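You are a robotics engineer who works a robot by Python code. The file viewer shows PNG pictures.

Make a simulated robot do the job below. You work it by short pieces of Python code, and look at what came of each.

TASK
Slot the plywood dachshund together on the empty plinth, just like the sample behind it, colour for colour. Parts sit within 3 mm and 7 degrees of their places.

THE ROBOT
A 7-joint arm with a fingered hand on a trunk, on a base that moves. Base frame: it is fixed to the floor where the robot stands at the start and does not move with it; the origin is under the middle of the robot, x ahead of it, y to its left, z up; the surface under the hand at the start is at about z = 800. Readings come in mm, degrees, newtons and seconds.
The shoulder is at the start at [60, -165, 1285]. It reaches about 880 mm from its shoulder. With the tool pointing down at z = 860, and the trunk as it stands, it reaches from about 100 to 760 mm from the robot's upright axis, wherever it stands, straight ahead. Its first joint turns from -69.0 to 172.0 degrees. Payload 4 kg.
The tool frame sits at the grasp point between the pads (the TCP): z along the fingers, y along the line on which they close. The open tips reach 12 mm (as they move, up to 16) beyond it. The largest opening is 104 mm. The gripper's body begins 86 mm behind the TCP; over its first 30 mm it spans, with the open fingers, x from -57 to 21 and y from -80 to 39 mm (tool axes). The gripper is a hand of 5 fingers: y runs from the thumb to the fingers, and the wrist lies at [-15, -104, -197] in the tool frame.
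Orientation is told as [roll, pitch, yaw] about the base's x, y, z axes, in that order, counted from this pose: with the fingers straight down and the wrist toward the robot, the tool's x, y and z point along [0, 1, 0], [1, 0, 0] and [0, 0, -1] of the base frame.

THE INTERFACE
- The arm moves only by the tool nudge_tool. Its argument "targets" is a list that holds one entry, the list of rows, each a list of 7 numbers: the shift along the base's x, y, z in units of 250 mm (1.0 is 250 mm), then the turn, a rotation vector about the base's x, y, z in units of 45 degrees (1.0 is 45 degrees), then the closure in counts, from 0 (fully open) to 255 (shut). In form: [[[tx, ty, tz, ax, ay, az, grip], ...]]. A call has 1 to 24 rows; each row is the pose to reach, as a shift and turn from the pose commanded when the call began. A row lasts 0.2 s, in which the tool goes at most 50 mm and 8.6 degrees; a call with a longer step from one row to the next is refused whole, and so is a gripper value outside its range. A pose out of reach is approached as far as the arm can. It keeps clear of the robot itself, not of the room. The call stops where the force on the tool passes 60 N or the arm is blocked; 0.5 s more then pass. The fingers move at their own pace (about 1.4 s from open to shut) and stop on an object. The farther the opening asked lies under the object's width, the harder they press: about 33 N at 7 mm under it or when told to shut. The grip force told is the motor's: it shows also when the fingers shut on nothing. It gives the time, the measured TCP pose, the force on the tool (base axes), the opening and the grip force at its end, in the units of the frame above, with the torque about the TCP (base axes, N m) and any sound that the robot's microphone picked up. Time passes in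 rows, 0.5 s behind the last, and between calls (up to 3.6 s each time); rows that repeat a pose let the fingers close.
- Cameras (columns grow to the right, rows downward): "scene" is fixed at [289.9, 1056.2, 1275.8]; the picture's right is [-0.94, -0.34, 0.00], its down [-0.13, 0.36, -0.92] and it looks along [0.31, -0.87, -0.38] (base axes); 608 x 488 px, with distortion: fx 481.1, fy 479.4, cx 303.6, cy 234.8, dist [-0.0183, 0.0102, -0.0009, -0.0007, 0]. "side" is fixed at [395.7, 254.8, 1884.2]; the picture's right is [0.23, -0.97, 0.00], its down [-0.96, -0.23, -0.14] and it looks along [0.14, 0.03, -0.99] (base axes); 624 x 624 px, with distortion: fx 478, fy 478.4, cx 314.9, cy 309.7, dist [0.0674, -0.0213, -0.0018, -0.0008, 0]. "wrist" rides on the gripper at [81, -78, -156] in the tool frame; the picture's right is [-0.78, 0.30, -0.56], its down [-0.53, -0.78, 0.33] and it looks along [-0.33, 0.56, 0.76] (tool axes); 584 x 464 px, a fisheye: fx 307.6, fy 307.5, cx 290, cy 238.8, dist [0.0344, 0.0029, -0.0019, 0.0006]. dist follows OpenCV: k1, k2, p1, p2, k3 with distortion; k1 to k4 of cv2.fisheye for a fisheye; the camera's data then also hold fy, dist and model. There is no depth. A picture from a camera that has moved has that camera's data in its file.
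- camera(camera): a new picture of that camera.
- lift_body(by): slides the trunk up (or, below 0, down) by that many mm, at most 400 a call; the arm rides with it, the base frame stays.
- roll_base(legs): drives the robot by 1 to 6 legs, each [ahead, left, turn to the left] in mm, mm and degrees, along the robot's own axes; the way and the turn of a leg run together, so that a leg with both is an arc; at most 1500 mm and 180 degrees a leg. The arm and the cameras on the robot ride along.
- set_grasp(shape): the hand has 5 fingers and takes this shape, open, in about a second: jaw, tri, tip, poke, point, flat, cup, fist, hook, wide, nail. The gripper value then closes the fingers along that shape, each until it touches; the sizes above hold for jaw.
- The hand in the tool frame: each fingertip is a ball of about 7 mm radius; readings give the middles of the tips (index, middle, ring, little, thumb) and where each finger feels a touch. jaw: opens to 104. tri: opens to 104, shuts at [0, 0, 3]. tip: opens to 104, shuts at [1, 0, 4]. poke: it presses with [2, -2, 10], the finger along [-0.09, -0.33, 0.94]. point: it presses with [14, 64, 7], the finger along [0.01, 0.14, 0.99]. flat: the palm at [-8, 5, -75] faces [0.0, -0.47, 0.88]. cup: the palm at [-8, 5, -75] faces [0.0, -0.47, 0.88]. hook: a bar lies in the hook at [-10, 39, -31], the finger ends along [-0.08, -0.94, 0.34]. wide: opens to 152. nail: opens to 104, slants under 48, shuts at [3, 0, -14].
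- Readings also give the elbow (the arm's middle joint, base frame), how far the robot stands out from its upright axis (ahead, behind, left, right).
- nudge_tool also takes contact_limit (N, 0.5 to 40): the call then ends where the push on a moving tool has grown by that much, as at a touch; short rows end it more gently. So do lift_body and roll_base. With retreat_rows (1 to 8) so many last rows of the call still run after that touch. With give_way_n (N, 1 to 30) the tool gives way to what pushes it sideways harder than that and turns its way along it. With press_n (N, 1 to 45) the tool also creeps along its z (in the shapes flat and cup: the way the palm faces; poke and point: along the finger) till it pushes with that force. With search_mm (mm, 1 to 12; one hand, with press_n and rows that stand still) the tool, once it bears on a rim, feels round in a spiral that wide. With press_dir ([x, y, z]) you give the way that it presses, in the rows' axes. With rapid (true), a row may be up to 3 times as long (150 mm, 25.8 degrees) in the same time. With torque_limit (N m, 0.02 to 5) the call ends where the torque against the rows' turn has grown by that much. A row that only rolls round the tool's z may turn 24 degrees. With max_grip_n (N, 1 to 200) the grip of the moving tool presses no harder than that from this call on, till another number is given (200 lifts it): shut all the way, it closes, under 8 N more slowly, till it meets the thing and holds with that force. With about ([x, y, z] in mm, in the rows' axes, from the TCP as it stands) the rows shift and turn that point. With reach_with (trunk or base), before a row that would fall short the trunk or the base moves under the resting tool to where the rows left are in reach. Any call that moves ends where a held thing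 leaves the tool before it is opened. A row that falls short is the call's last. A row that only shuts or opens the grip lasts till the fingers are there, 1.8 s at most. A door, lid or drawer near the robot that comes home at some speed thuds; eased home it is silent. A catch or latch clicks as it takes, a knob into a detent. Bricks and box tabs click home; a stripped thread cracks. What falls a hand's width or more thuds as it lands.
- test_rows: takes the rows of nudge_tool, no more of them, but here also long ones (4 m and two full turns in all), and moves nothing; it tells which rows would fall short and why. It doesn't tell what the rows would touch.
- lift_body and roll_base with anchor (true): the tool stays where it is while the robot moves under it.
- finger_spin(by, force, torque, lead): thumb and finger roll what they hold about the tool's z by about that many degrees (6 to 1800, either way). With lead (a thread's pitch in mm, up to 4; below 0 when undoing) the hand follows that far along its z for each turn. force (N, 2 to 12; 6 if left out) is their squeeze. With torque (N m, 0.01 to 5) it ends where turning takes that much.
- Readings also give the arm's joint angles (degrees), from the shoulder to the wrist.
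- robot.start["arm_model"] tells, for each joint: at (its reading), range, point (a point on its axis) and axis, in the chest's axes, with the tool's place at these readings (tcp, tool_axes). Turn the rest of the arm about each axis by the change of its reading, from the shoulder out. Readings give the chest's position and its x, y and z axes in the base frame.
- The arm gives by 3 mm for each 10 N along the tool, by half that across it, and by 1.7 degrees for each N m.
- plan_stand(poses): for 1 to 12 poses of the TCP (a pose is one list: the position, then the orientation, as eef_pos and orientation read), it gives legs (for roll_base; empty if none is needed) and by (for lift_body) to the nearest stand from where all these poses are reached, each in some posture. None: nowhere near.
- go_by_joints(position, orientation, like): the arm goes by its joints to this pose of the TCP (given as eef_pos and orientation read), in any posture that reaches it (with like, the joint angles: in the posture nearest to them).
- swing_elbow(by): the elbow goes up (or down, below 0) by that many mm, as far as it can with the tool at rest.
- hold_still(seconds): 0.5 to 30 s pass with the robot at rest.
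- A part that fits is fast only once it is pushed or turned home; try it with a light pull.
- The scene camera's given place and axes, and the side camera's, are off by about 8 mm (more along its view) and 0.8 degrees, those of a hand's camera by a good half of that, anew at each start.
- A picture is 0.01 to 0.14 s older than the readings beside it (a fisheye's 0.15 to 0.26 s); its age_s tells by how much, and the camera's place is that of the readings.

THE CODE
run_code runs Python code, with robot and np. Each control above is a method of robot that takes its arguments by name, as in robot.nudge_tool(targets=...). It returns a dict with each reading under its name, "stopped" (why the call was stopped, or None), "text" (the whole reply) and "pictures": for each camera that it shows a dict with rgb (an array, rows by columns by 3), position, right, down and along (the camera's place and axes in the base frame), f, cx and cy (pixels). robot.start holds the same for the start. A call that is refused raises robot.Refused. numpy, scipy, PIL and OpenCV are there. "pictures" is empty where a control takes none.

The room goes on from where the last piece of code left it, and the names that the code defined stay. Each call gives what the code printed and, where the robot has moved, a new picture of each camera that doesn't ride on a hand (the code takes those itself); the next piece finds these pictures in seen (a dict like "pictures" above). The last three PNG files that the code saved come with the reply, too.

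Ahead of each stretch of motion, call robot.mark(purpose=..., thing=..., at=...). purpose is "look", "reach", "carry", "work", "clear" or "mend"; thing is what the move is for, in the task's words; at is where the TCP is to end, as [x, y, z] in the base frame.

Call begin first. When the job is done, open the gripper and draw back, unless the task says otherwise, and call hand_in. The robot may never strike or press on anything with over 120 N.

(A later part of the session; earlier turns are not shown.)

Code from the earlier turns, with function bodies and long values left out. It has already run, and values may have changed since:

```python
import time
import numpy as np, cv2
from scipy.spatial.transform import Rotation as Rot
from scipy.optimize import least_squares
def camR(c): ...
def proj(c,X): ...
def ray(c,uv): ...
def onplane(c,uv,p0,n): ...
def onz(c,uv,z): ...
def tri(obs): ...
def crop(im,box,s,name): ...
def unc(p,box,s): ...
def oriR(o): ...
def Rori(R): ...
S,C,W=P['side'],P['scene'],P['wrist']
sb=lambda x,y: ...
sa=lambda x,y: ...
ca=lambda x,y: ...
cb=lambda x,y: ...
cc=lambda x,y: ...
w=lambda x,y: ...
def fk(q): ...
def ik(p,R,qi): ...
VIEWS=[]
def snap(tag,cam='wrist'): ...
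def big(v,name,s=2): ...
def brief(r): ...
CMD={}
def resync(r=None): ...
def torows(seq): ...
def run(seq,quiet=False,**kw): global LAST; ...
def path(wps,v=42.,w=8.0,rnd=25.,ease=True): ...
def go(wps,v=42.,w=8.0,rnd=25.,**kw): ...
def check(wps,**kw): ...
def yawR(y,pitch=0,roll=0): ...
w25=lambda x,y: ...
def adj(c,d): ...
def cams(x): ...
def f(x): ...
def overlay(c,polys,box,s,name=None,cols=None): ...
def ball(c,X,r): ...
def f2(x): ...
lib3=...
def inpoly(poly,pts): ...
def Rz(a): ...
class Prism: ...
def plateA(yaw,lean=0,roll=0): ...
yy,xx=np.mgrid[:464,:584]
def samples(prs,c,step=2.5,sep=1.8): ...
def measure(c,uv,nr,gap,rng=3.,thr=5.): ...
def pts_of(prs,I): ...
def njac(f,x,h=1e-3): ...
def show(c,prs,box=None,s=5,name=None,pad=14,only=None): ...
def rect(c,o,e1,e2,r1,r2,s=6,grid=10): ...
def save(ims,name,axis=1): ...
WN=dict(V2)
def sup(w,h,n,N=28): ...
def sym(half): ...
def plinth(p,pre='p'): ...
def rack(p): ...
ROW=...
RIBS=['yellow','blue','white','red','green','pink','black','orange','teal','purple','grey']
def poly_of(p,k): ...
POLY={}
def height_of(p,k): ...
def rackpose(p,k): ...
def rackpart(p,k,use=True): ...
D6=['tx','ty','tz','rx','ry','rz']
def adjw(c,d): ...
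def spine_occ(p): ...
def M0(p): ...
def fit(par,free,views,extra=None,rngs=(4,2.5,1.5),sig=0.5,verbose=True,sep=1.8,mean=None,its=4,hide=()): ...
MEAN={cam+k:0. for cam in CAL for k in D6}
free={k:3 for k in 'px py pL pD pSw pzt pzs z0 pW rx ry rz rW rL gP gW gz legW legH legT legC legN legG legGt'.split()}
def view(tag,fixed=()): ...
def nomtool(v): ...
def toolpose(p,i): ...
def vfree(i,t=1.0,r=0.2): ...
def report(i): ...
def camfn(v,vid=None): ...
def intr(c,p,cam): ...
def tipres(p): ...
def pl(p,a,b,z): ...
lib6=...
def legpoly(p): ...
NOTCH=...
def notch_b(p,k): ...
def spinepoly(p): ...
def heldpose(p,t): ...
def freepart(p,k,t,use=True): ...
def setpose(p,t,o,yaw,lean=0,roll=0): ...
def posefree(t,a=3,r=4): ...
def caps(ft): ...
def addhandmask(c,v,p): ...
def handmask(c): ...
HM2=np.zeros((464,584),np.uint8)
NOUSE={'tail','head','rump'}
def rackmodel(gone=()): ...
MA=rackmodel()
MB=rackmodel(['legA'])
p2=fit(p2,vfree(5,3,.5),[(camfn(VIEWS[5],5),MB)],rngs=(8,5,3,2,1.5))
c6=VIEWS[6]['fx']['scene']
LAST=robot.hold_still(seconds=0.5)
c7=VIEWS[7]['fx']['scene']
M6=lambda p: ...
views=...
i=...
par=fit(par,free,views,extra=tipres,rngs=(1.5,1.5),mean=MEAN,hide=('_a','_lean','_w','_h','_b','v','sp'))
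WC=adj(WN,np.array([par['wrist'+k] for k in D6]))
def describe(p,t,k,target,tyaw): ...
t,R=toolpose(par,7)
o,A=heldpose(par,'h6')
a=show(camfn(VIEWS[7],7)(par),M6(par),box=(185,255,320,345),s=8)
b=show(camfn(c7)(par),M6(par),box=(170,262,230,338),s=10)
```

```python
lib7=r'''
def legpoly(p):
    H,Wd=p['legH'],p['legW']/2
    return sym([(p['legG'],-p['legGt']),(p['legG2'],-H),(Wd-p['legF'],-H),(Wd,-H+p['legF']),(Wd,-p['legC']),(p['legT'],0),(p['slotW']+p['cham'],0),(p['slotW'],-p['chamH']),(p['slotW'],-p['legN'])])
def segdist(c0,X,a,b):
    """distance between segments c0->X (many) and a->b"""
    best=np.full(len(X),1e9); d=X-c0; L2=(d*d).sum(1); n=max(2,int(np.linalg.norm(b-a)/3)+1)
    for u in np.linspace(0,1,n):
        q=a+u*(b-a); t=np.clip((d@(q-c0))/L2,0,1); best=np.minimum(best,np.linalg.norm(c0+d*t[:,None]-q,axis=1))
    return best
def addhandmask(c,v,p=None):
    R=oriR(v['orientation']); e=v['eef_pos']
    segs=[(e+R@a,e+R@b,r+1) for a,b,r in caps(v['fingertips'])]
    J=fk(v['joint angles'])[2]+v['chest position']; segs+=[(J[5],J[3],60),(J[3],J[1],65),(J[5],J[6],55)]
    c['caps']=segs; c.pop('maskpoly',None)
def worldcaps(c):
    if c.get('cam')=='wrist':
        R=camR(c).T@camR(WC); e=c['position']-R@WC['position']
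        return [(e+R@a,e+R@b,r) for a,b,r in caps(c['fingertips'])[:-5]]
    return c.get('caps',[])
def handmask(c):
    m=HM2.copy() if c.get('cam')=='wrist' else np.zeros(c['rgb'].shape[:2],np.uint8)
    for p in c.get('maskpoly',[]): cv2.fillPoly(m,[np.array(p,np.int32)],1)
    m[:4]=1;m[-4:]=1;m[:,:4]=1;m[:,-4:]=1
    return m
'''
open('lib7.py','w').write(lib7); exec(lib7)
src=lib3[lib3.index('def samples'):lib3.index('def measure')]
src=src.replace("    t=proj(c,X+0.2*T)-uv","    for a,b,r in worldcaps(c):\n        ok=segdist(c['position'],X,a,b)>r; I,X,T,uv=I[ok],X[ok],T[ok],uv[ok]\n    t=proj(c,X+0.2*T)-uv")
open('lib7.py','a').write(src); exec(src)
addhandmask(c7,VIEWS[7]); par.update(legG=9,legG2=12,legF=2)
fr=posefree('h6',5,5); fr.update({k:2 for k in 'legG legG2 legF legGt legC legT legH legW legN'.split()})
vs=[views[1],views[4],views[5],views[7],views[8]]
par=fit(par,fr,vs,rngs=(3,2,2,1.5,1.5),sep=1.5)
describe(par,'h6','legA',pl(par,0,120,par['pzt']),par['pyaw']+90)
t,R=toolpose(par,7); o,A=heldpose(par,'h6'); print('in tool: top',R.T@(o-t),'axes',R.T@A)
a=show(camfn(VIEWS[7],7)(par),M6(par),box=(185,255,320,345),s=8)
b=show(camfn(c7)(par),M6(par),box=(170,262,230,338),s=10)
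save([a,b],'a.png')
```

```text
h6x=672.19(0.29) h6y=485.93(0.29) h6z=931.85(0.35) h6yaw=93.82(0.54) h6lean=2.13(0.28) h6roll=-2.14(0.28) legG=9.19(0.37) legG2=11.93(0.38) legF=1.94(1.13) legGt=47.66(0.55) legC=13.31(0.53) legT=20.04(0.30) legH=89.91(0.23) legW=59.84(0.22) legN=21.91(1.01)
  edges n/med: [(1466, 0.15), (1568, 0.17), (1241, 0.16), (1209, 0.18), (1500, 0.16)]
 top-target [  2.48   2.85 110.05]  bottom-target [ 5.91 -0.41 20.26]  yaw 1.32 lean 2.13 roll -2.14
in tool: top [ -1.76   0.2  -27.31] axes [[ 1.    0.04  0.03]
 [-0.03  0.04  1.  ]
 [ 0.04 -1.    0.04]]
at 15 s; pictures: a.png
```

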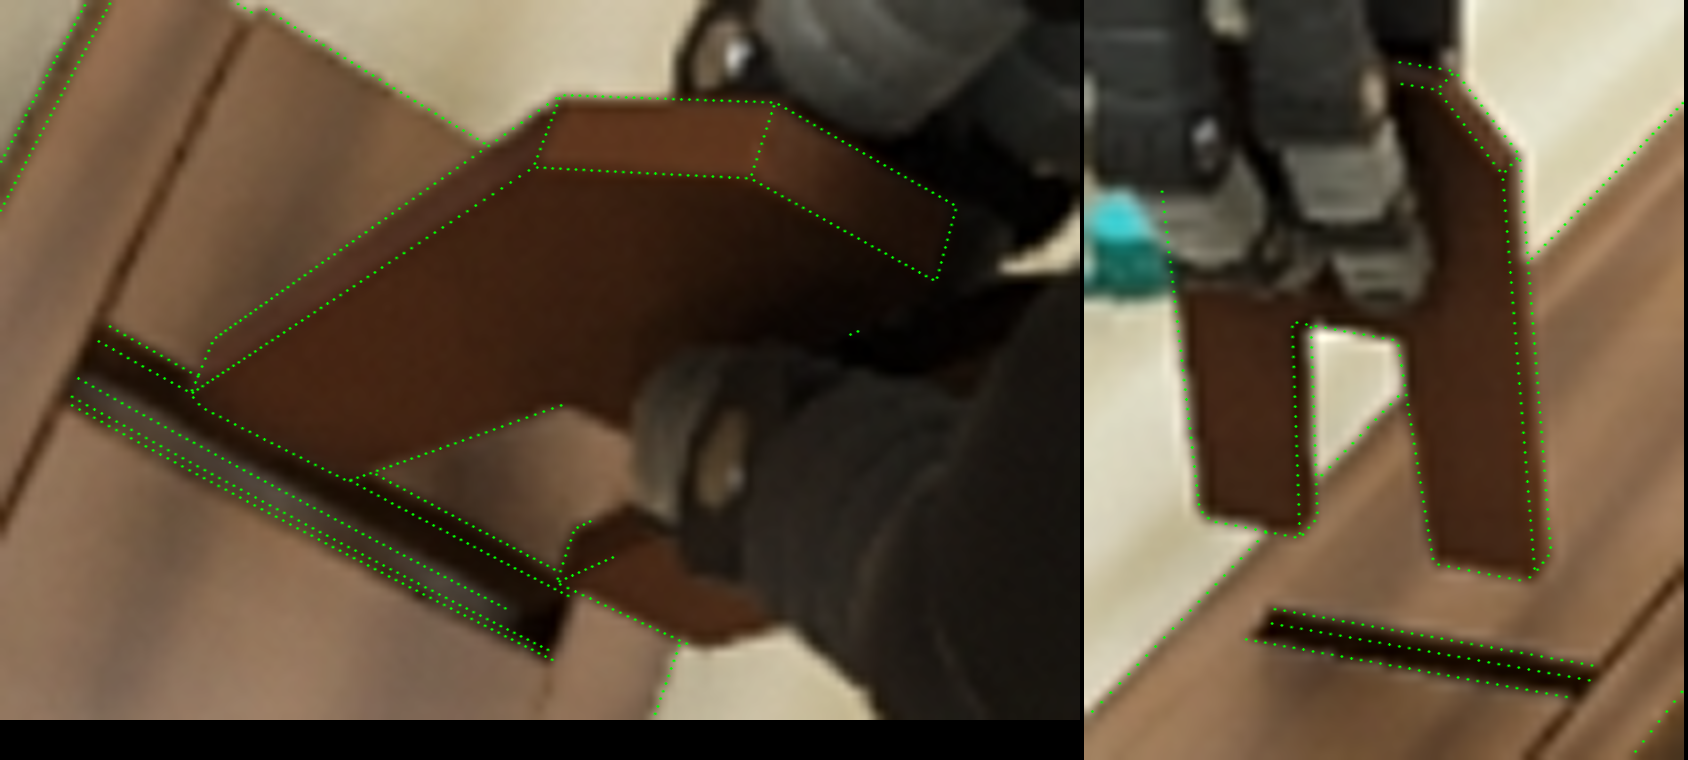

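```python
lib8=r'''
def aim(i,t,od,Ad):
    """command pose that brings the held part (pose t, seen in view i) to od, Ad"""
    tp,R=toolpose(par,i); o,A=heldpose(par,t); Q=Ad@A.T; cp,cR=VIEWS[i]['cmd']
    return cp+(od+Q@(tp-o)-tp),Q@cR
def carrypose(i,j,t,t2):
    """predict the held part's pose in view j from view i"""
    a,Ra=toolpose(par,i); b,Rb=toolpose(par,j); o,A=heldpose(par,t); Q=Rb@Ra.T; setA(t2,b+Q@(o-a),Q@A)
def setA(t,o,A):
    B=np.array([[0,1,0],[0,0,1],[1,0,0.]]).T; M=A@B.T
    s=least_squares(lambda x:(plateA(*x)-A).ravel(),[np.degrees(np.arctan2(M[1,0],M[0,0])),0,0]); setpose(par,t,o,*s.x)
def hold(seq,n=1): return list(seq)+[seq[-1]]*n
def goh(wps,n=1,v=42.,w=8.0,rnd=25.,**kw):
    seq=hold(path(wps,v,w,rnd),n)
    while len(seq)>24:
        r=run(seq[:24],**kw); seq=seq[24:]
        if r['stopped']: return r
    return run(seq,**kw)
def locate(i,M,verbose=False):
    global par
    par=fit(par,vfree(i,1.5,.25),[(camfn(VIEWS[i],i),M)],rngs=(5,3,2,1.5),verbose=verbose)
    v=VIEWS[i]; t,R=toolpose(par,i); print('view',i,v['tag'],'vis-cmd',t-v['cmd'][0],Rori(R)-Rori(v['cmd'][1]),'vis-read',t-v['eef_pos'])
def fitheld(i,k,t,M,cams=('scene',),a=3,r=3,rngs=(5,3,2,1.5,1.5),more={},extra=None,verbose=True):
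    global par
    Mh=lambda p:[q for q in M(p) if not setattr(q,'use',False)]+[freepart(p,k,t)]
    vs=[(camfn(VIEWS[i],i),Mh)]
    for cam in cams:
        c=VIEWS[i]['fx'][cam]; addhandmask(c,VIEWS[i]); vs.append((camfn(c),Mh))
    par=fit(par,{**posefree(t,a,r),**more},vs,rngs=rngs,sep=1.5,extra=extra,verbose=verbose)
    tp,R=toolpose(par,i); o,A=heldpose(par,t); e=Rot.from_matrix(R.T@A@np.array([[1,0,0],[0,0,1],[0,-1,0.]]).T).as_rotvec(degrees=True)
    print(' in tool: top',R.T@(o-tp),'turn',e)
    return vs
def showheld(vs,name='a.png',H=700,pad=16):
    ims=[]
    for cf,mf in vs:
        c=cf(par); m=mf(par); q=proj(c,m[-1].segs()[0]); h=max(np.ptp(q[:,1]),np.ptp(q[:,0])*.7)+2*pad
        ims.append(show(c,m,s=min(10,H/h),pad=pad,only=[-1]))
    save(ims,name)
'''
open('lib8.py','w').write(lib8); exec(lib8)
par.update(legG=9,legG2=12,legF=2,legGt=48,legH=90,legW=60,legN=22,legT=20,legC=13.5)
Ad=plateA(par['pyaw']+90); od=pl(par,0,120,par['pzt']+90+4)
p1,R1=aim(7,'h6',od,Ad); print(p1,Rori(R1))
r=goh([(p1,R1,255)],v=12)
i=view('legA low',('scene',)); locate(i,MB); carrypose(7,i,'h6','h8'); describe(par,'h8','legA',pl(par,0,120,par['pzt']),par['pyaw']+90)
vs=fitheld(i,'legA','h8',MB); describe(par,'h8','legA',pl(par,0,120,par['pzt']),par['pyaw']+90); showheld(vs,H=500)
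```

```text
[666.99 482.54 889.05] [ 2.19 -2.07 91.08]
t 15.4 pos [665.8 483.5 888.2] ori [ 2.  -1.8 91.2] F [-0.3  0.7 -0.1] T [ 0.   -0.02  0.01] w 0.4 gf 32.4 stop None
   q [49, 6, -50, 48, 76, -69, -70] elbow [405, 232, 1135] trunk 67.0 {'touch': [[9.2, 1.6, 3.8], [-9.2, 2.2, 2.7], None, None, [0.1, -3.0, 2.4]], "joints allow a turn about the tool's z of": [160.0, -20.0]}
   cmd [666.99 482.54 889.05] [ 2.19 -2.07 91.08]
view 8 legA low vis-cmd [0.03 1.85 2.2 ] [-0.68  0.52  0.39] vis-read [1.22 0.89 3.05]
 top-target [-0.28  0.95 96.7 ]  bottom-target [0.75 0.21 6.71]  yaw 0.49 lean 0.48 roll -0.65
h8x=669.67(0.28) h8y=484.73(0.35) h8z=917.39(0.45) h8yaw=93.77(0.61) h8lean=1.54(0.32) h8roll=0.02(0.28)
  edges n/med: [(140, 0.3), (93, 0.32)]
 in tool: top [ -1.96   0.98 -26.19] turn [ 3.12 -1.5  -2.26]
 top-target [-0.09  1.76 95.59]  bottom-target [-0.07 -0.66  5.63]  yaw 1.27 lean 1.54 roll 0.02
at 15 s; pictures: scene, side, a.png
```

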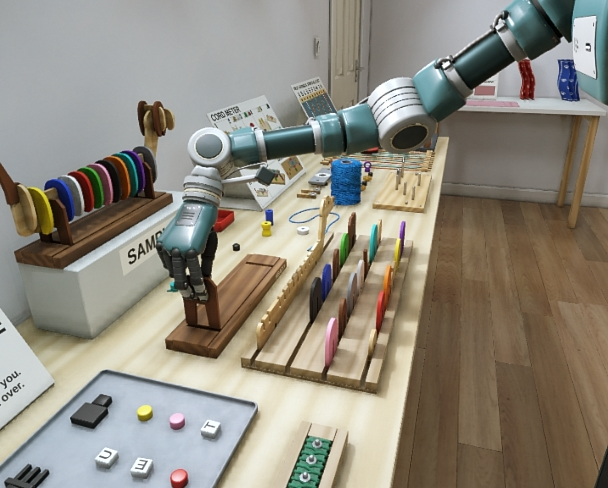

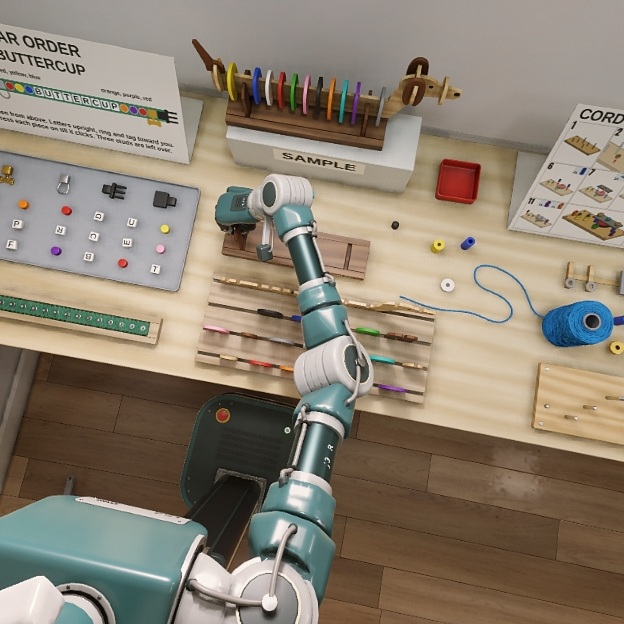

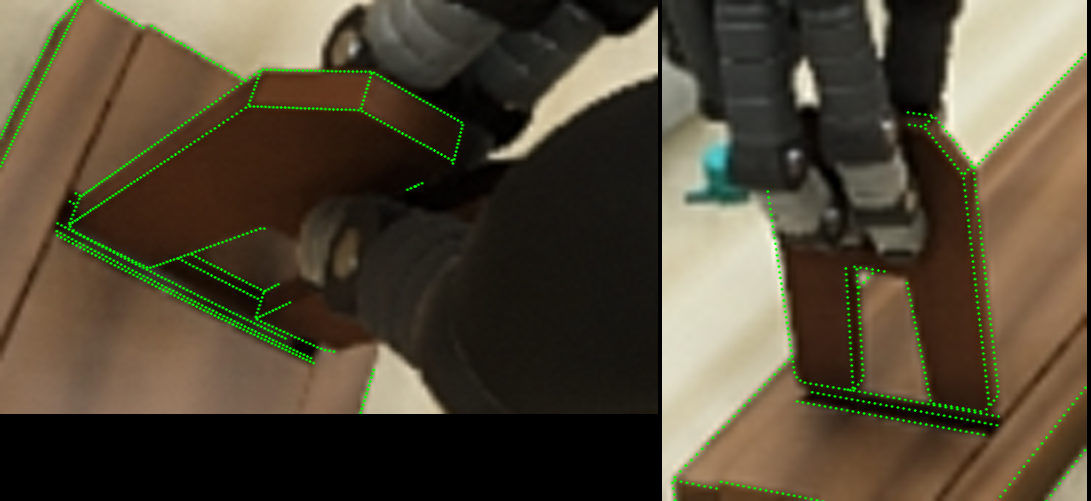

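```python
p0=CMD['p'].copy(); R=CMD['R'].copy()
seq=[(p0+[0,0,-d],R,255) for d in np.arange(4,25,4)]
r=run(seq,contact_limit=8); print(r['text'][-400:])
```

```text
t 16.9 pos [668.2 483.  880.5] ori [ 2.  -1.9 91.1] F [-0.1  0.5 -1. ] T [ 0.02 -0.02  0.02] w 0.5 gf 32.5 stop stopped in row 5: the force on the tool changed by as much as was asked; the commanded pose now lies on the row's line, as far along as the tool got
   q [49, 6, -49, 46, 76, -68, -72] elbow [406, 236, 1135] trunk 67.0 {'touch': [[9.4, 2.0, 3.8], [-9.0, 2.8, 3.1], None, None, [-0.4, -3.4, 1.6]], "joints allow a turn about the tool's z of": [160.0, -20.0], 'stopped in row 5': "the force on the tool changed by as much as was asked; the commanded pose now lies on the row's line, as far along as the tool got"}
   cmd [668.2 483.  880.5] [ 2.  -1.9 91.1]
]
trunk travel left (down, up): [-843.0, 67.0]
robot x, y, heading: [79.7, 418.2, -0.0]
stands out: [659.0, 240.0, 240.0, 265.0]
chest position: [84.7, 415.9, 1348.7]
chest axes: [[1.0, 0.0014, -0.0031], [-0.0014, 1.0, 0.0012], [0.0031, -0.0012, 1.0]]
stopped in row 5: the force on the tool changed by as much as was asked; the commanded pose now lies on the row's line, as far along as the tool got
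at 17 s; pictures: scene, side
```

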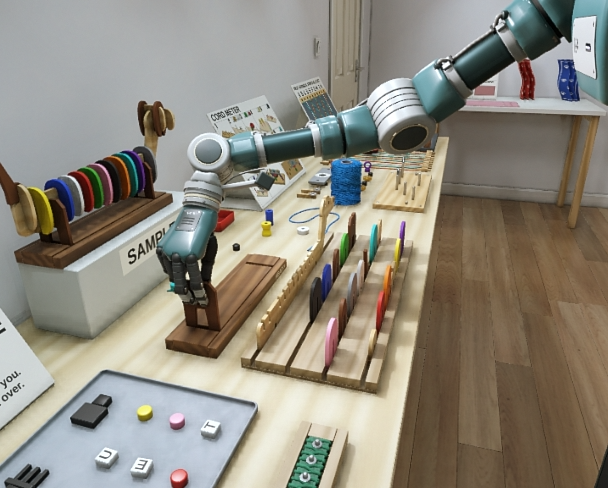

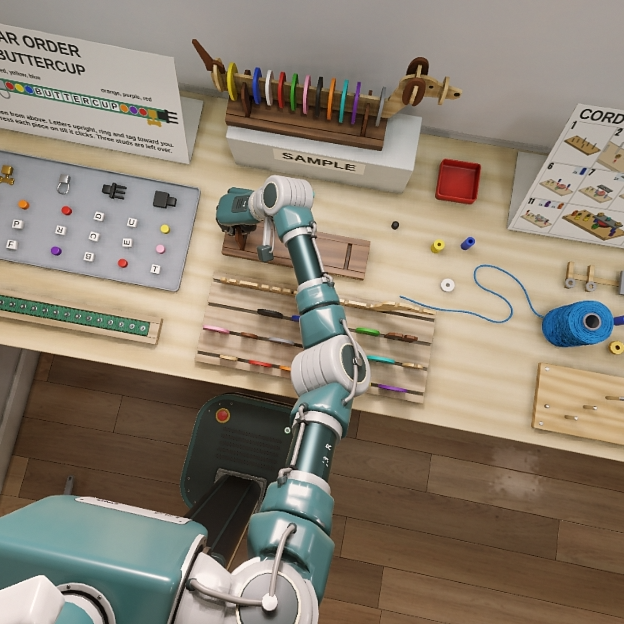

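```python
lib9=r'''
def run(seq,quiet=False,**kw):
    global LAST
    p0,Rs=CMD['p'].copy(),CMD['R'].copy()
    r=robot.nudge_tool(targets=[torows(seq)],**kw); LAST=r
    CMD['g']=seq[-1][2]
    if any(k in kw for k in('press_n','give_way_n')): resync(r)
    elif r['stopped'] and "row's line" in r['stopped']:
        Ps=[p0]+[s[0] for s in seq]; Rr=[Rs]+[s[1] for s in seq]; e=np.array(r['eef_pos']); best=None
        for a,b,Rb in zip(Ps[:-1],Ps[1:],Rr[1:]):
            d=b-a; u=np.clip((e-a)@d/max(d@d,1e-9),0,1); q=a+u*d
            if best is None or np.linalg.norm(q-e)<best[0]: best=(np.linalg.norm(q-e),q,Rb)
        CMD['p'],CMD['R']=best[1],best[2]
    elif r['stopped']: resync(r)
    else: CMD['p']=np.array(seq[-1][0],float); CMD['R']=seq[-1][1]
    if not quiet: brief(r)
    return r
def brief(r):
    st=r['stopped']; st=st and (st[:18]+' contact' if 'as much as was asked' in st else st)
    ex={k:r[k] for k in r if not k.startswith('stopped') and not k.startswith('joints allow') and k not in ('text','clock','eef_pos','orientation','force','ft_torque','width','grasp_force','shape','fingertips','joint angles','elbow','trunk travel left (down, up)','robot x, y, heading','stands out','chest position','chest axes','pictures')}
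    print('t',r['clock'],'pos',np.array(r['eef_pos']),np.array(r['orientation']),'cmd',CMD['p'],'F',np.array(r['force']),'T',np.array(r['ft_torque']),'w',r['width'],'gf',r['grasp_force'],'stop',st,'elbow z',round(r['elbow'][2]),ex)
'''
open('lib9.py','w').write(lib9); exec(lib9)
CMD['p']=np.array([p0[0],p0[1],880.5]); CMD['R']=R
i=view('legA in',('scene',)); locate(i,MB); carrypose(7,i,'h6','h9'); describe(par,'h9','legA',pl(par,0,120,par['pzt']),par['pyaw']+90)
vs=fitheld(i,'legA','h9',MB); describe(par,'h9','legA',pl(par,0,120,par['pzt']),par['pyaw']+90)
save([cv2.resize(VIEWS[i]['rgb'][255:345,185:320],None,fx=8,fy=8,interpolation=cv2.INTER_CUBIC),cv2.resize(VIEWS[i]['fx']['scene']['rgb'][285:345,175:235],None,fx=10,fy=10,interpolation=cv2.INTER_CUBIC)],'a.png')
```

```text
view 9 legA in vis-cmd [ 0.58  1.57 -0.4 ] [-0.1   0.27 -0.09] vis-read [-0.62  1.11 -0.4 ]
 top-target [ 0.53  0.5  85.52]  bottom-target [ 0.66  0.17 -4.48]  yaw 0.02 lean 0.21 roll -0.08
h9x=670.86(0.29) h9y=483.55(0.35) h9z=907.24(0.40) h9yaw=92.65(0.72) h9lean=0.54(0.34) h9roll=0.58(0.31)
  edges n/med: [(112, 0.26), (82, 0.25)]
 in tool: top [ -2.27   0.25 -27.25] turn [ 2.38 -1.5  -1.62]
 top-target [ 1.04  0.53 85.44]  bottom-target [ 0.14 -0.32 -4.55]  yaw 0.15 lean 0.54 roll 0.58
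at 17 s; pictures: a.png
```

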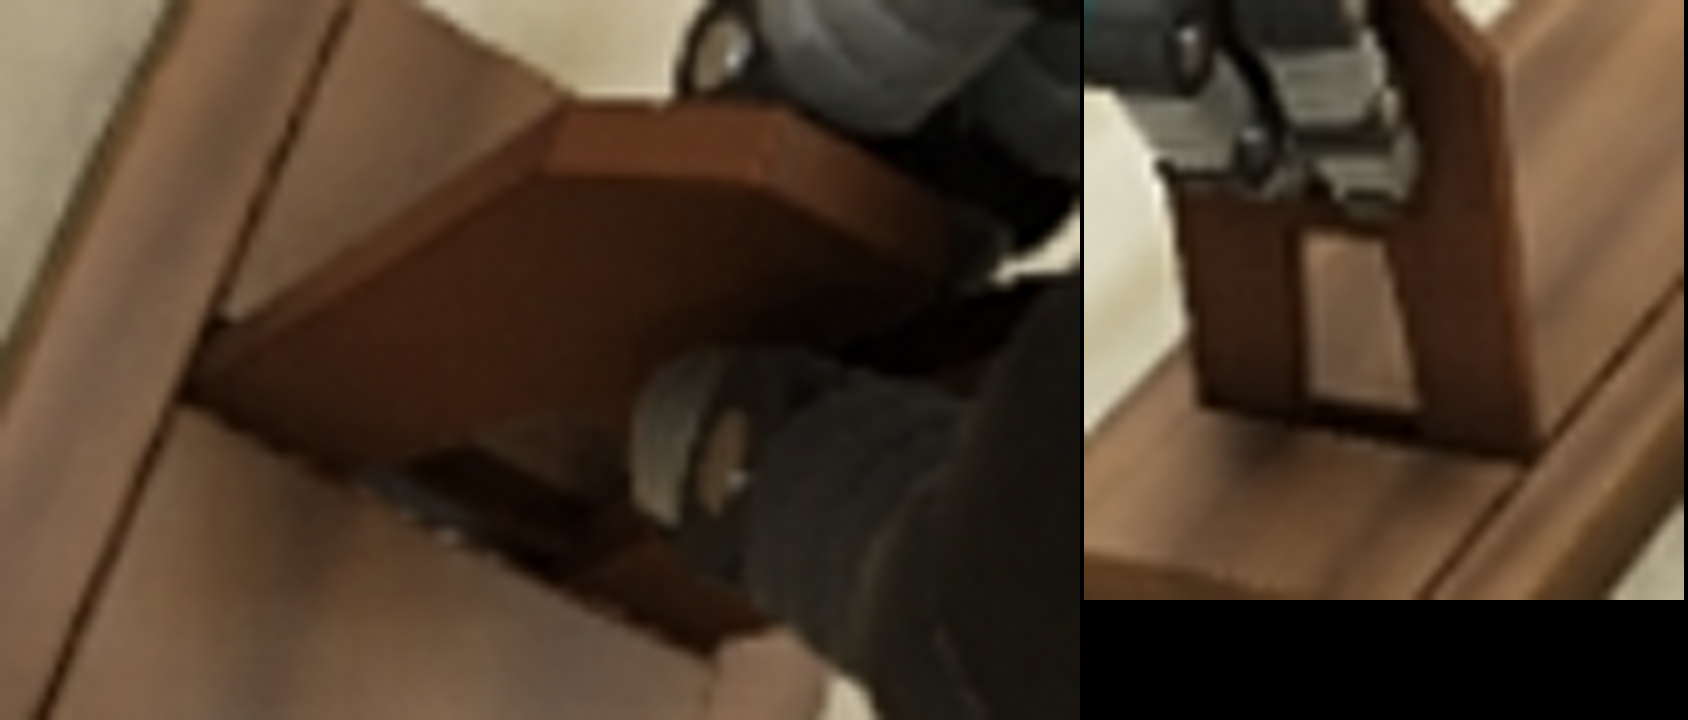

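```python
p0=CMD['p'].copy(); R=CMD['R'].copy()
r=run([(p0,R,255)]*6,press_n=12,press_dir=[0,0,-1],give_way_n=3); print(r['fingertips'])
```

```text
t 18.3 pos [667.5 484.5 870.9] [ 1.9 -2.2 91.1] cmd [667.5 484.5 870.9] F [-2.2 -0.6 14. ] T [-0.04 -0.01 -0.05] w 0.7 gf 33.7 stop None elbow z 1136 {'mean force': [-0.82, -0.45, 6.4], 'touch': [[9.5, 2.1, 2.7], [-8.6, 3.0, 1.7], None, None, [0.4, -3.8, 1.5]]}
[[8.9, 5.8, 4.0], [-9.2, 7.0, 2.6], [-24.2, -5.2, -65.0], [-36.9, -5.6, -69.6], [0.0, -7.6, 1.3]]
at 18 s; pictures: scene, side
```

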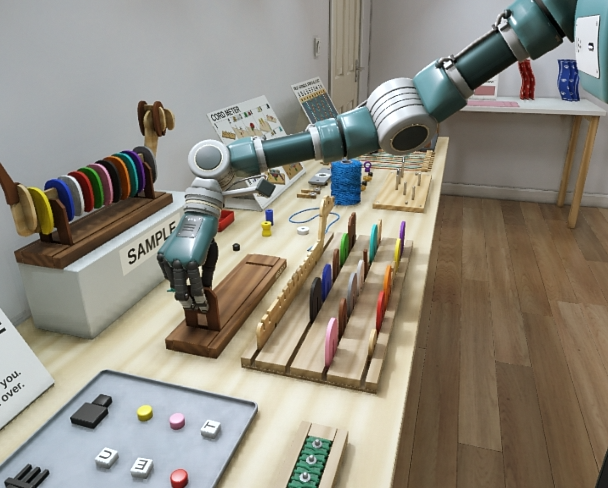

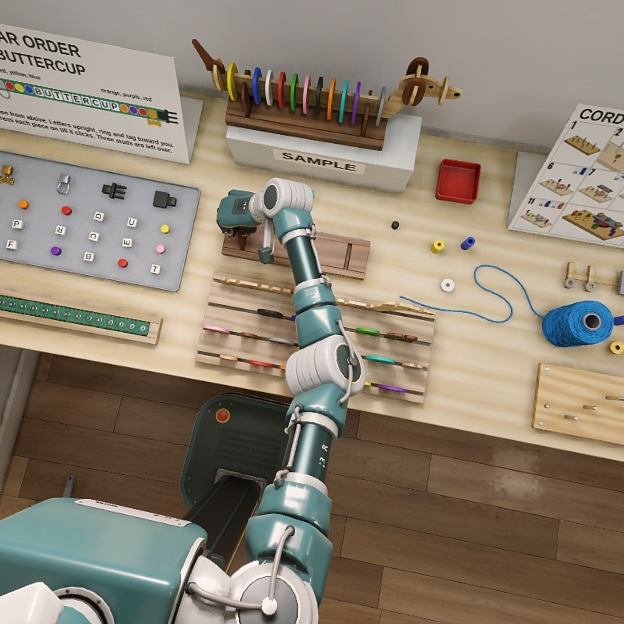

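```python
lib10=r'''
def slotted(outl,depth,p,notches=()):
    """outline (origin top centre, starts at bottom, counter-clockwise) with a slot from below up to -depth"""
    w=p['slotW']; c=p['cham']; n=len(outl); o=outl.copy()
    keep=~((np.abs(o[:,0])<w+c+0.8)&(o[:,1]<o[:,1].mean())); o=o[keep]
    zb=outl[:,1].min()+0.15
    return np.vstack([[(w,-depth),(w,zb+2),(w+c,zb)],o,[(-w-c,zb),(-w,zb+2),(-w,-depth)]])
def supN(w,h,n,N=32): 
    t=(np.arange(N)+.5)*2*np.pi/N-np.pi/2; c,s=np.cos(t),np.sin(t)
    return np.c_[w/2*np.sign(c)*np.abs(c)**(2/n),h/2*np.sign(s)*np.abs(s)**(2/n)-h/2]
def ovalpoly(p,k):
    """fixed vertex count: right half from the slot's mouth over the top"""
    W_,H_,n=p[k+'_w']/2,p[k+'_h']/2,(p['sn'] if k in RIBS else p[k+'_n']); w=p['slotW']; c=p['cham']
    t0=-np.arccos(((w+c)/W_)**(n/2)); t=np.linspace(t0,np.pi/2-0.06,15); cs,s=np.cos(t),np.sin(t)
    o=np.c_[W_*cs**(2/n),H_*np.sign(s)*np.abs(s)**(2/n)-H_]
    return sym(np.vstack([[(w,-p[k+'_d']),(w,o[0,1]+2)],o]))
for _k in RIBS+['snout']: POLY[_k]=(lambda k:(lambda p:ovalpoly(p,k)))(_k)
POLY['earA']=POLY['earB']=lambda p:ovalpoly(p,'ear')
def height_of(p,k):
    if k.startswith('leg'): return p['legH']
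    if k=='spine': return p['spH']
    return p[('ear' if k.startswith('ear') else k)+'_h']
def dogpose(p,k,pre='p'):
    """nominal seated pose (top centre, axes) of a part on plinth pre"""
    yaw=p[pre+'yaw']; O=np.array([p[pre+'x'],p[pre+'y'],p.get(pre+'dz',0)]); Q=Rz(yaw)
    zl=p['pzt']-p['legD']+p['legH']; zs=zl-p['legN']-p['spL']+p['spH']
    if k=='legA': return O+Q@[0,120,zl],plateA(yaw+90)
    if k=='legB': return O+Q@[0,-120,zl],plateA(yaw+90)
    if k=='spine': return O+[0,0,zs],plateA(yaw)
    if k in NOTCH: return O+Q@[0,notch_b(p,k),zs-p['spN']+p[k+'_d']],plateA(yaw+90)
    if k=='head': return O+Q@[0,p['spHb'],zs+p['spHz']+p['head_d']],plateA(yaw+90)
    if k=='snout': return O+Q@[0,p['spSb'],zs+p['spSz']+p['snout_d']],plateA(yaw+90)
    if k.startswith('ear'): return O+Q@[(1 if k==FAREAR else -1)*p['head_e'],p['spHb'],zs+p['spHz']+p['head_d']-p['head_en']+p['ear_d']],plateA(yaw)
    if k=='tail': return O+Q@[0,notch_b(p,'rump'),zs-p['spN']+p['rump_d']-p['rump_en']+p['tail_d']],plateA(yaw)
FAREAR='earA'
def dogpart(p,k,pre='p',use=True):
    o,A=dogpose(p,k,pre); return Prism(poly_of(p,k),o,A,p['th'],k,use=use)
'''
open('lib10.py','w').write(lib10); exec(lib10)
for k in RIBS: par[k+'_d']=par[k+'_h']/2-2
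par.update(snout_d=22,ear_d=28,legD=14,sx=925.,sy=393.,syaw=2.9,sdz=129.,rump_d=36,head_d=30,head_e=18,head_en=14,rump_en=12,tail_d=20)
SP=['legA','legB','spine']+RIBS+['snout','earA','earB']
def MS(p): return plinth(p,'s')+[dogpart(p,k,'s') for k in SP]+[dogpart(p,k,'s',False) for k in('rump','head')]
sv=[(camfn(S),MS),(camfn(C),MS)]+[(camfn(VIEWS[i],i),MS) for i in (1,2,5)]
MP=lambda p: plinth(p,'s')
par=fit(par,dict(sx=5,sy=5,syaw=2,sdz=5),[(a,MP) for a,b in sv],rngs=(6,4,3,2))
fr=dict(sx=5,sy=5,syaw=2,sdz=5,legD=3)
for k in RIBS+['snout','ear']: fr[k+'_d']=4
fr.update(head_e=3)
par=fit(par,fr,sv,rngs=(4,3,2,1.5))
for k in RIBS+['snout','ear']: fr[k+'_w']=1.5; fr[k+'_h']=1.5
par=fit(par,fr,sv,rngs=(2,1.5),verbose=False)
print({k:(round(par[k+'_w'],1),round(par[k+'_h'],1),round(par[k+'_d'],1)) for k in RIBS+['snout','ear']},par['legD'])
save([show(sv[1][0](par),MS(par),box=(0,90,185,275),s=5),show(sv[2][0](par),MS(par),box=(180,0,450,195),s=4)],'a.png')
```

```text
sx=921.49(0.15) sy=391.96(0.16) syaw=3.20(0.06) sdz=129.73(0.09)
  edges n/med: [(261, 0.17), (254, 0.21), (291, 0.26), (303, 0.15), (212, 0.17)]
sx=921.10(0.08) sy=392.09(0.04) syaw=3.25(0.03) sdz=129.93(0.07) legD=13.61(0.13) yellow_d=31.67(0.46) blue_d=30.90(0.50) white_d=29.95(0.49) red_d=30.59(0.43) green_d=30.65(0.39) pink_d=31.20(0.37) black_d=32.55(0.35) orange_d=33.10(0.36) teal_d=33.53(0.38) purple_d=33.05(0.37) grey_d=31.70(0.38) snout_d=22.31(0.53) ear_d=19.51(0.32) head_e=18.05(0.20)
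  edges n/med: [(899, 0.18), (847, 0.29), (1187, 0.22), (1088, 0.18), (924, 0.19)]
{'yellow': (np.float64(52.3), np.float64(76.9), np.float64(31.5)), 'blue': (np.float64(49.5), np.float64(71.6), np.float64(30.1)), 'white': (np.float64(48.4), np.float64(70.5), np.float64(29.8)), 'red': (np.float64(49.8), np.float64(72.1), np.float64(30.3)), 'green': (np.float64(51.5), np.float64(74.1), np.float64(30.4)), 'pink': (np.float64(53.8), np.float64(77.4), np.float64(31.2)), 'black': (np.float64(56.1), np.float64(81.1), np.float64(32.4)), 'orange': (np.float64(58.4), np.float64(85.2), np.float64(33.1)), 'teal': (np.float64(59.7), np.float64(85.7), np.float64(33.3)), 'purple': (np.float64(59.1), np.float64(84.8), np.float64(33.1)), 'grey': (np.float64(53.9), np.float64(79.8), np.float64(31.7)), 'snout': (np.float64(37.5), np.float64(46.3), np.float64(22.3)), 'ear': (np.float64(35.8), np.float64(73.0), np.float64(19.5))} 13.502091456603798
at 18 s; pictures: none, as the robot has not moved
```

```python
i=view('legA home',('scene',)); locate(i,MB); carrypose(7,i,'h6','h10')
vs=fitheld(i,'legA','h10',MB); describe(par,'h10','legA',pl(par,0,120,par['pzt']),par['pyaw']+90)
CMD['p']=CMD['p']-np.array([0,0,0.3*14]); p0=CMD['p'].copy(); R=CMD['R']
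robot.mark(purpose='work',thing='rear leg: light pull',at=[667.5,484.5,872])
r=run([(p0+[0,0,3],R,255),(p0+[0,0,5.5],R,255),(p0+[0,0,5.5],R,255),(p0+[0,0,5.5],R,255)])
save([show(sv[1][0](par),MS(par),box=(0,90,185,275),s=4.5),show(sv[2][0](par),MS(par),box=(180,0,450,195),s=4)],'a.png')
```

```text
view 10 legA home vis-cmd [-0.78  0.68 -1.15] [-0.02  0.13  0.01] vis-read [-0.78  0.68 -1.15]
h10x=669.35(0.36) h10y=484.96(0.38) h10z=898.00(0.40) h10yaw=92.38(0.83) h10lean=1.32(0.41) h10roll=-0.30(0.42)
  edges n/med: [(99, 0.18), (69, 0.22)]
 in tool: top [ -1.69   0.75 -28.31] turn [ 3.4  -2.18 -1.22]
 top-target [-0.4   2.01 76.2 ]  bottom-target [  0.07  -0.07 -13.78]  yaw -0.12 lean 1.32 roll -0.3
t 19.2 pos [667.7 484.1 870.3] [ 1.9 -2.1 91.1] cmd [667.5 484.5 872.2] F [-0.7 -0.6  5.4] T [0.   0.01 0.  ] w 0.7 gf 33.1 stop None elbow z 1133 {'mean force': [-0.89, 0.19, 5.46], 'touch': [[8.4, 2.9, 3.0], [-8.6, 2.3, 3.1], None, None, [0.9, -3.9, 1.8]]}
at 19 s; pictures: scene, side, a.png
```

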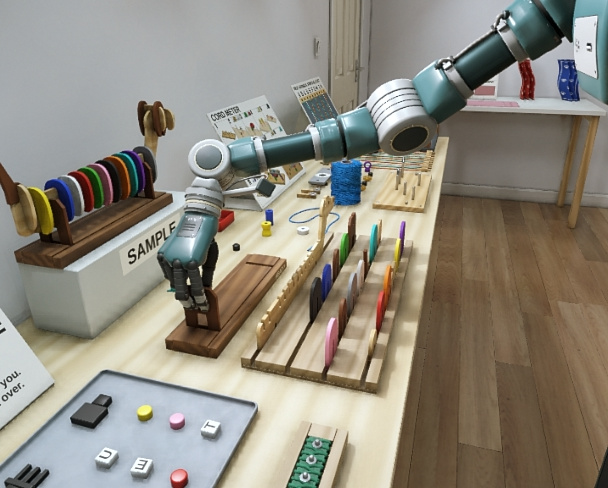

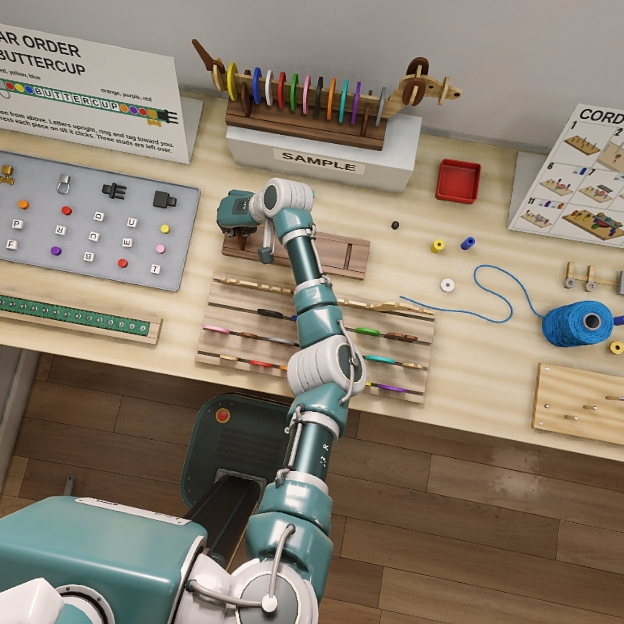

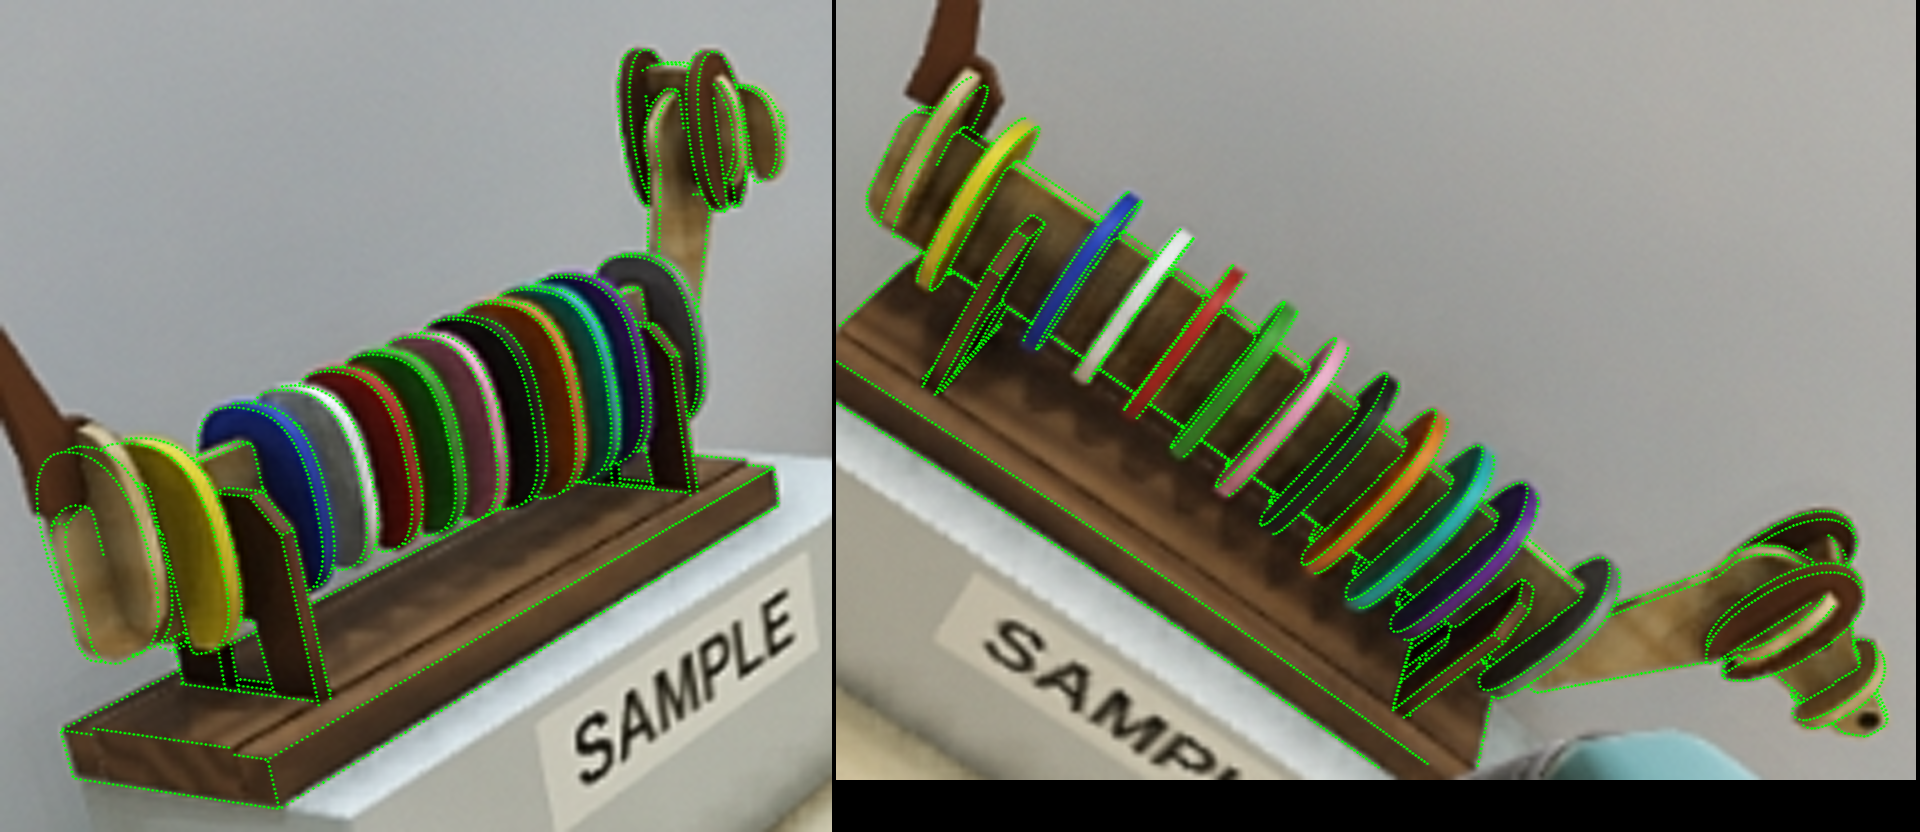

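```python
p0=CMD['p'].copy(); R=CMD['R']
r=run([(p0+[0,0,2.5],R,255),(p0+[0,0,4.5],R,255),(p0+[0,0,4.5],R,255),(p0+[0,0,4.5],R,255)])
```

```text
t 20.1 pos [667.8 482.8 873.3] [ 2.  -1.8 91.1] cmd [667.5 484.5 876.7] F [-0.7  0.6 -1.4] T [-0.02  0.02 -0.02] w 0.7 gf 33.4 stop None elbow z 1137 {'mean force': [0.32, -0.02, -0.02], 'touch': [[8.2, 2.8, 4.3], [-9.5, 3.3, 3.2], None, None, [-0.7, -3.3, 1.7]]}
at 20 s; pictures: scene, side
```

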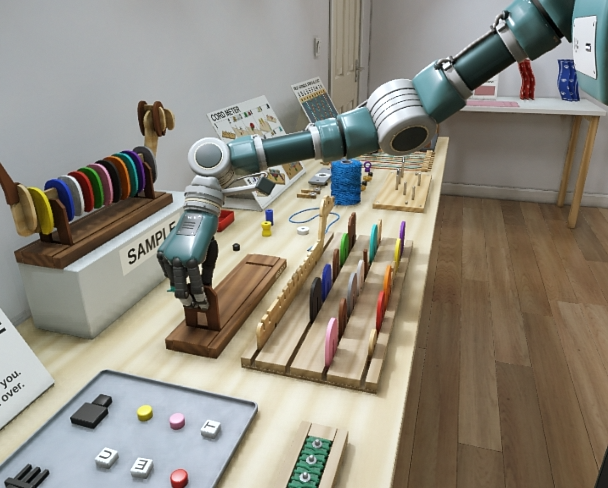

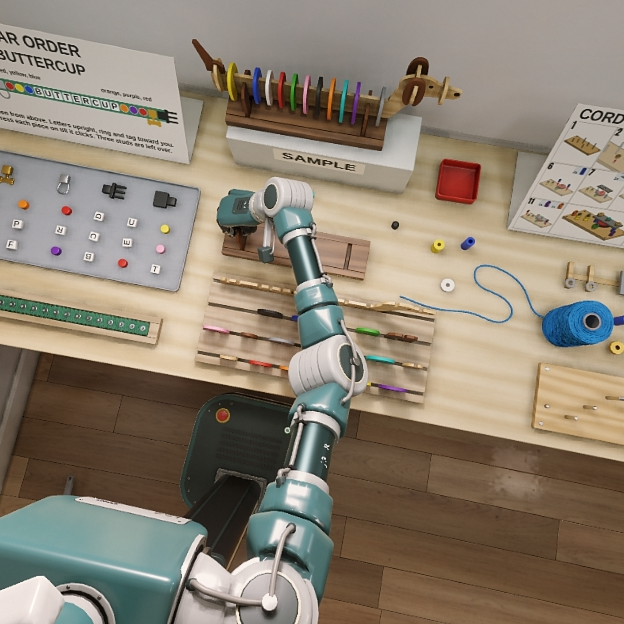

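```python
ims=[]
for i in (3,5):
    v=VIEWS[i]; c=camfn(v['fx']['scene'])(par); e,Rt=toolpose(par,5); 
    if i==3: e=e+(v['cmd'][0]-VIEWS[5]['cmd'][0])
    ims.append(rect(c,e+Rt@[-11,0,0],-Rt[:,1],-Rt[:,2],(-65,-5),(-25,95),6,10))
    ims.append(rect(c,e+Rt@[1,0,0],-Rt[:,1],-Rt[:,2],(-35,55),(-25,95),6,10))
save(ims,'a.png')
```

```text
at 20 s; pictures: a.png
```

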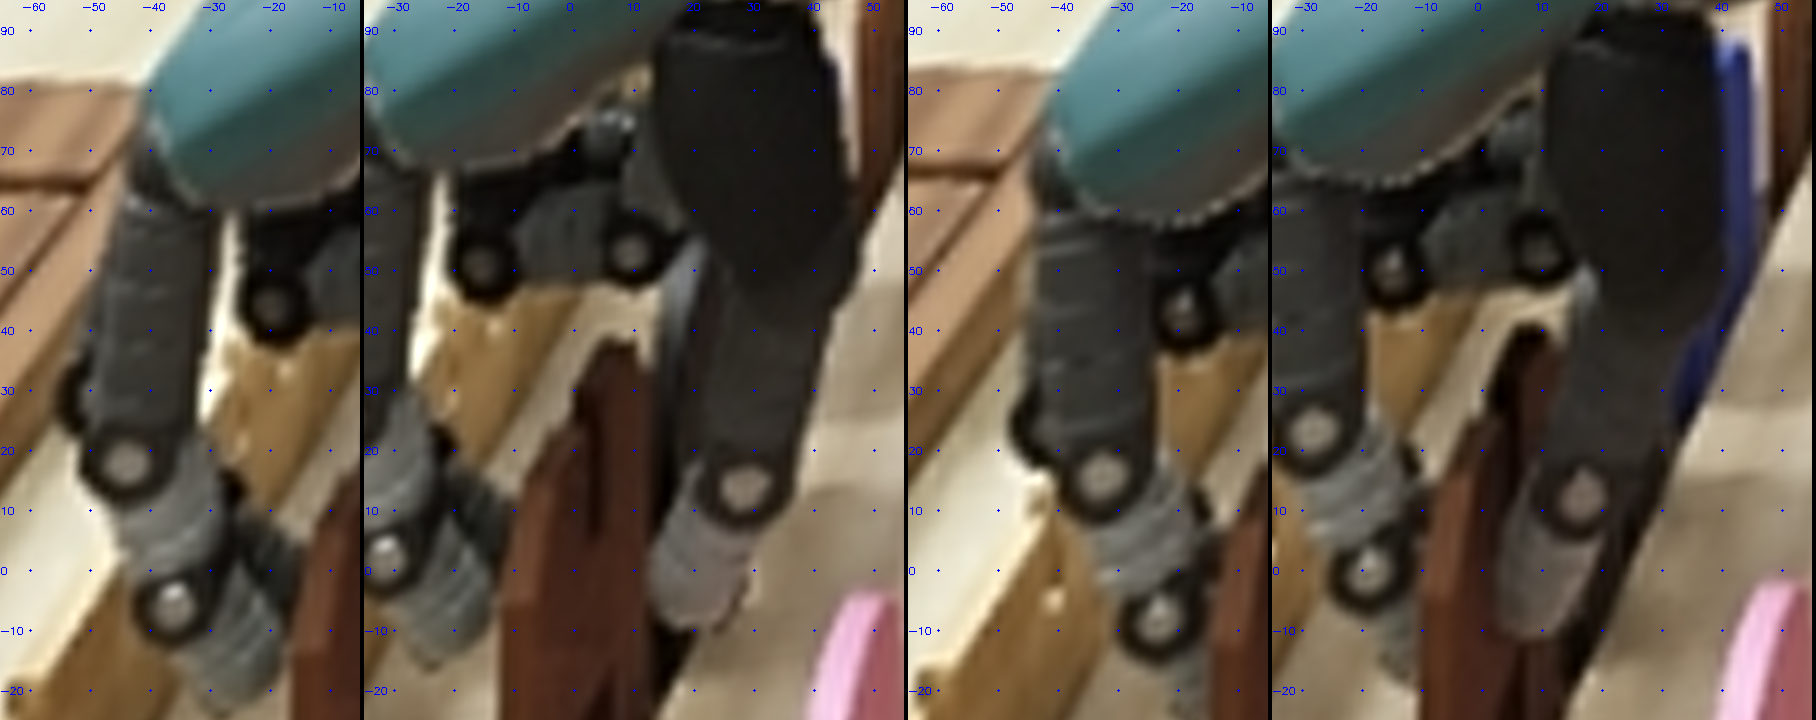

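```python
lib11=r'''
def vsync(i):
    """take the pose seen in view i as the commanded pose (free air only)"""
    t,R=toolpose(par,i); CMD['p']=t.copy(); CMD['R']=R.copy(); VIEWS[i]['cmd']=(t.copy(),R.copy())
def graspR(yaw,tilt=0,roll=0):
    """tilt>0: hand leans to the thumb side; roll>0: hand leans to the tool's +x"""
    return yawR(yaw)@Rot.from_euler('y',-roll,degrees=True).as_matrix()@Rot.from_euler('x',-tilt,degrees=True).as_matrix()
def grasp_at(k,s,depth,tilt=0,roll=0):
    o,A=rackpose(par,k); R=graspR(par['ryaw'],tilt,roll)
    c=o+A[:,0]*s-A[:,1]*depth
    return c-R@np.array([0.3,-0.7,3.0]),R
'''
open('lib11.py','w').write(lib11); exec(lib11)
print(graspR(0,6,0)@[0,0,-100],graspR(0,0,30)@[0,0,-100])
i=view('legA pulled',('scene',)); locate(i,MB); vsync(i); carrypose(10,i,'h10','h11')
vs=fitheld(i,'legA','h11',MB); describe(par,'h11','legA',pl(par,0,120,par['pzt']),par['pyaw']+90)
for k in ROW:
    par[k+'_a']=0; par[k+'_lean']=0
    if k not in('tail','spine','rump','head'): par[k+'_b']=round(par[k+'_b']/36)*36
g,Rg=grasp_at('legB',0,29.5,tilt=6); print(g,Rori(Rg))
p0=CMD['p']+[0,-0.5,-2]; R=CMD['R'].copy()
robot.mark(purpose='clear',thing='rear leg',at=(p0+[0,0,45]).tolist())
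r=run([(p0,R,255),(p0,R,200)])
robot.mark(purpose='reach',thing='front leg in the rack',at=g.tolist())
wps=[(p0+[0,0,45],R,200),(p0+[-25,-45,95],yawR(80),205),(g+[-10,70,115],graspR(12,5),212),(g+[-2,0,85],Rg,214),(g+[0,0,45],Rg,214)]
check(wps)
r=goh(wps,n=3)
GONE=['legA']; PLACED=['legA']
def Mnow():
    gone=list(GONE); placed=list(PLACED)
    return lambda p: plinth(p)+rack(p)+[rackpart(p,k,use=k not in NOUSE) for k in ROW if k not in gone]+[(freepart(p,k,'P'+k) if 'P'+k+'x' in p else dogpart(p,k,use=False)) for k in placed]
i=view('above legB',('scene',)); M=Mnow(); locate(i,M)
show(camfn(VIEWS[i],i)(par),M(par),box=(0,0,400,464),s=3,name='a.png');
```

```text
[-10.45   0.    99.45] [ 0.  50.  86.6]
view 11 legA pulled vis-cmd [-0.43 -0.34 -4.2 ] [ 0.09  0.4  -0.03] vis-read [-0.73  1.36 -0.8 ]
h11x=669.71(0.32) h11y=483.36(0.35) h11z=900.16(0.37) h11yaw=92.72(0.76) h11lean=0.41(0.38) h11roll=-0.34(0.37)
  edges n/med: [(102, 0.23), (70, 0.18)]
 in tool: top [ -1.66   0.01 -27.75] turn [ 2.23 -2.32 -1.61]
 top-target [-0.11  0.39 78.36]  bottom-target [  0.43  -0.25 -11.63]  yaw 0.22 lean 0.41 roll -0.34
[522.22  93.75 869.23] [ 0.   -6.    2.42]
t 22.0 pos [667.7 483.7 870.2] [ 2.  -1.8 91.1] cmd [667.07 483.66 870.5 ] F [ 0.3 -0.2 -1.1] T [ 0.02 -0.01  0.03] w 21.7 gf 0.1 stop None elbow z 1132 {}
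16 every row is in reach
fingertips at the last pose, as now bent (base frame): [[540.0, 103.0, 913.0], [541.0, 85.0, 913.0], [510.0, 67.0, 970.0], [509.0, 56.0, 976.0], [503.0, 92.0, 910.0]]
t 26.0 pos [524.4  90.1 915.7] [ 0.1 -6.3  2.5] cmd [522.22  93.75 914.23] F [ 0.5 -0.7 -0.1] T [-0.03  0.02  0.  ] w 17.0 gf 0.1 stop None elbow z 1163 {'mean force': [-0.07, -0.16, -0.33]}
view 12 above legB vis-cmd [ 1.77 -1.41  1.38] [ 0.22 -0.03  0.09] vis-read [-0.41  2.24 -0.08]
at 26 s; pictures: scene, side, a.png
```

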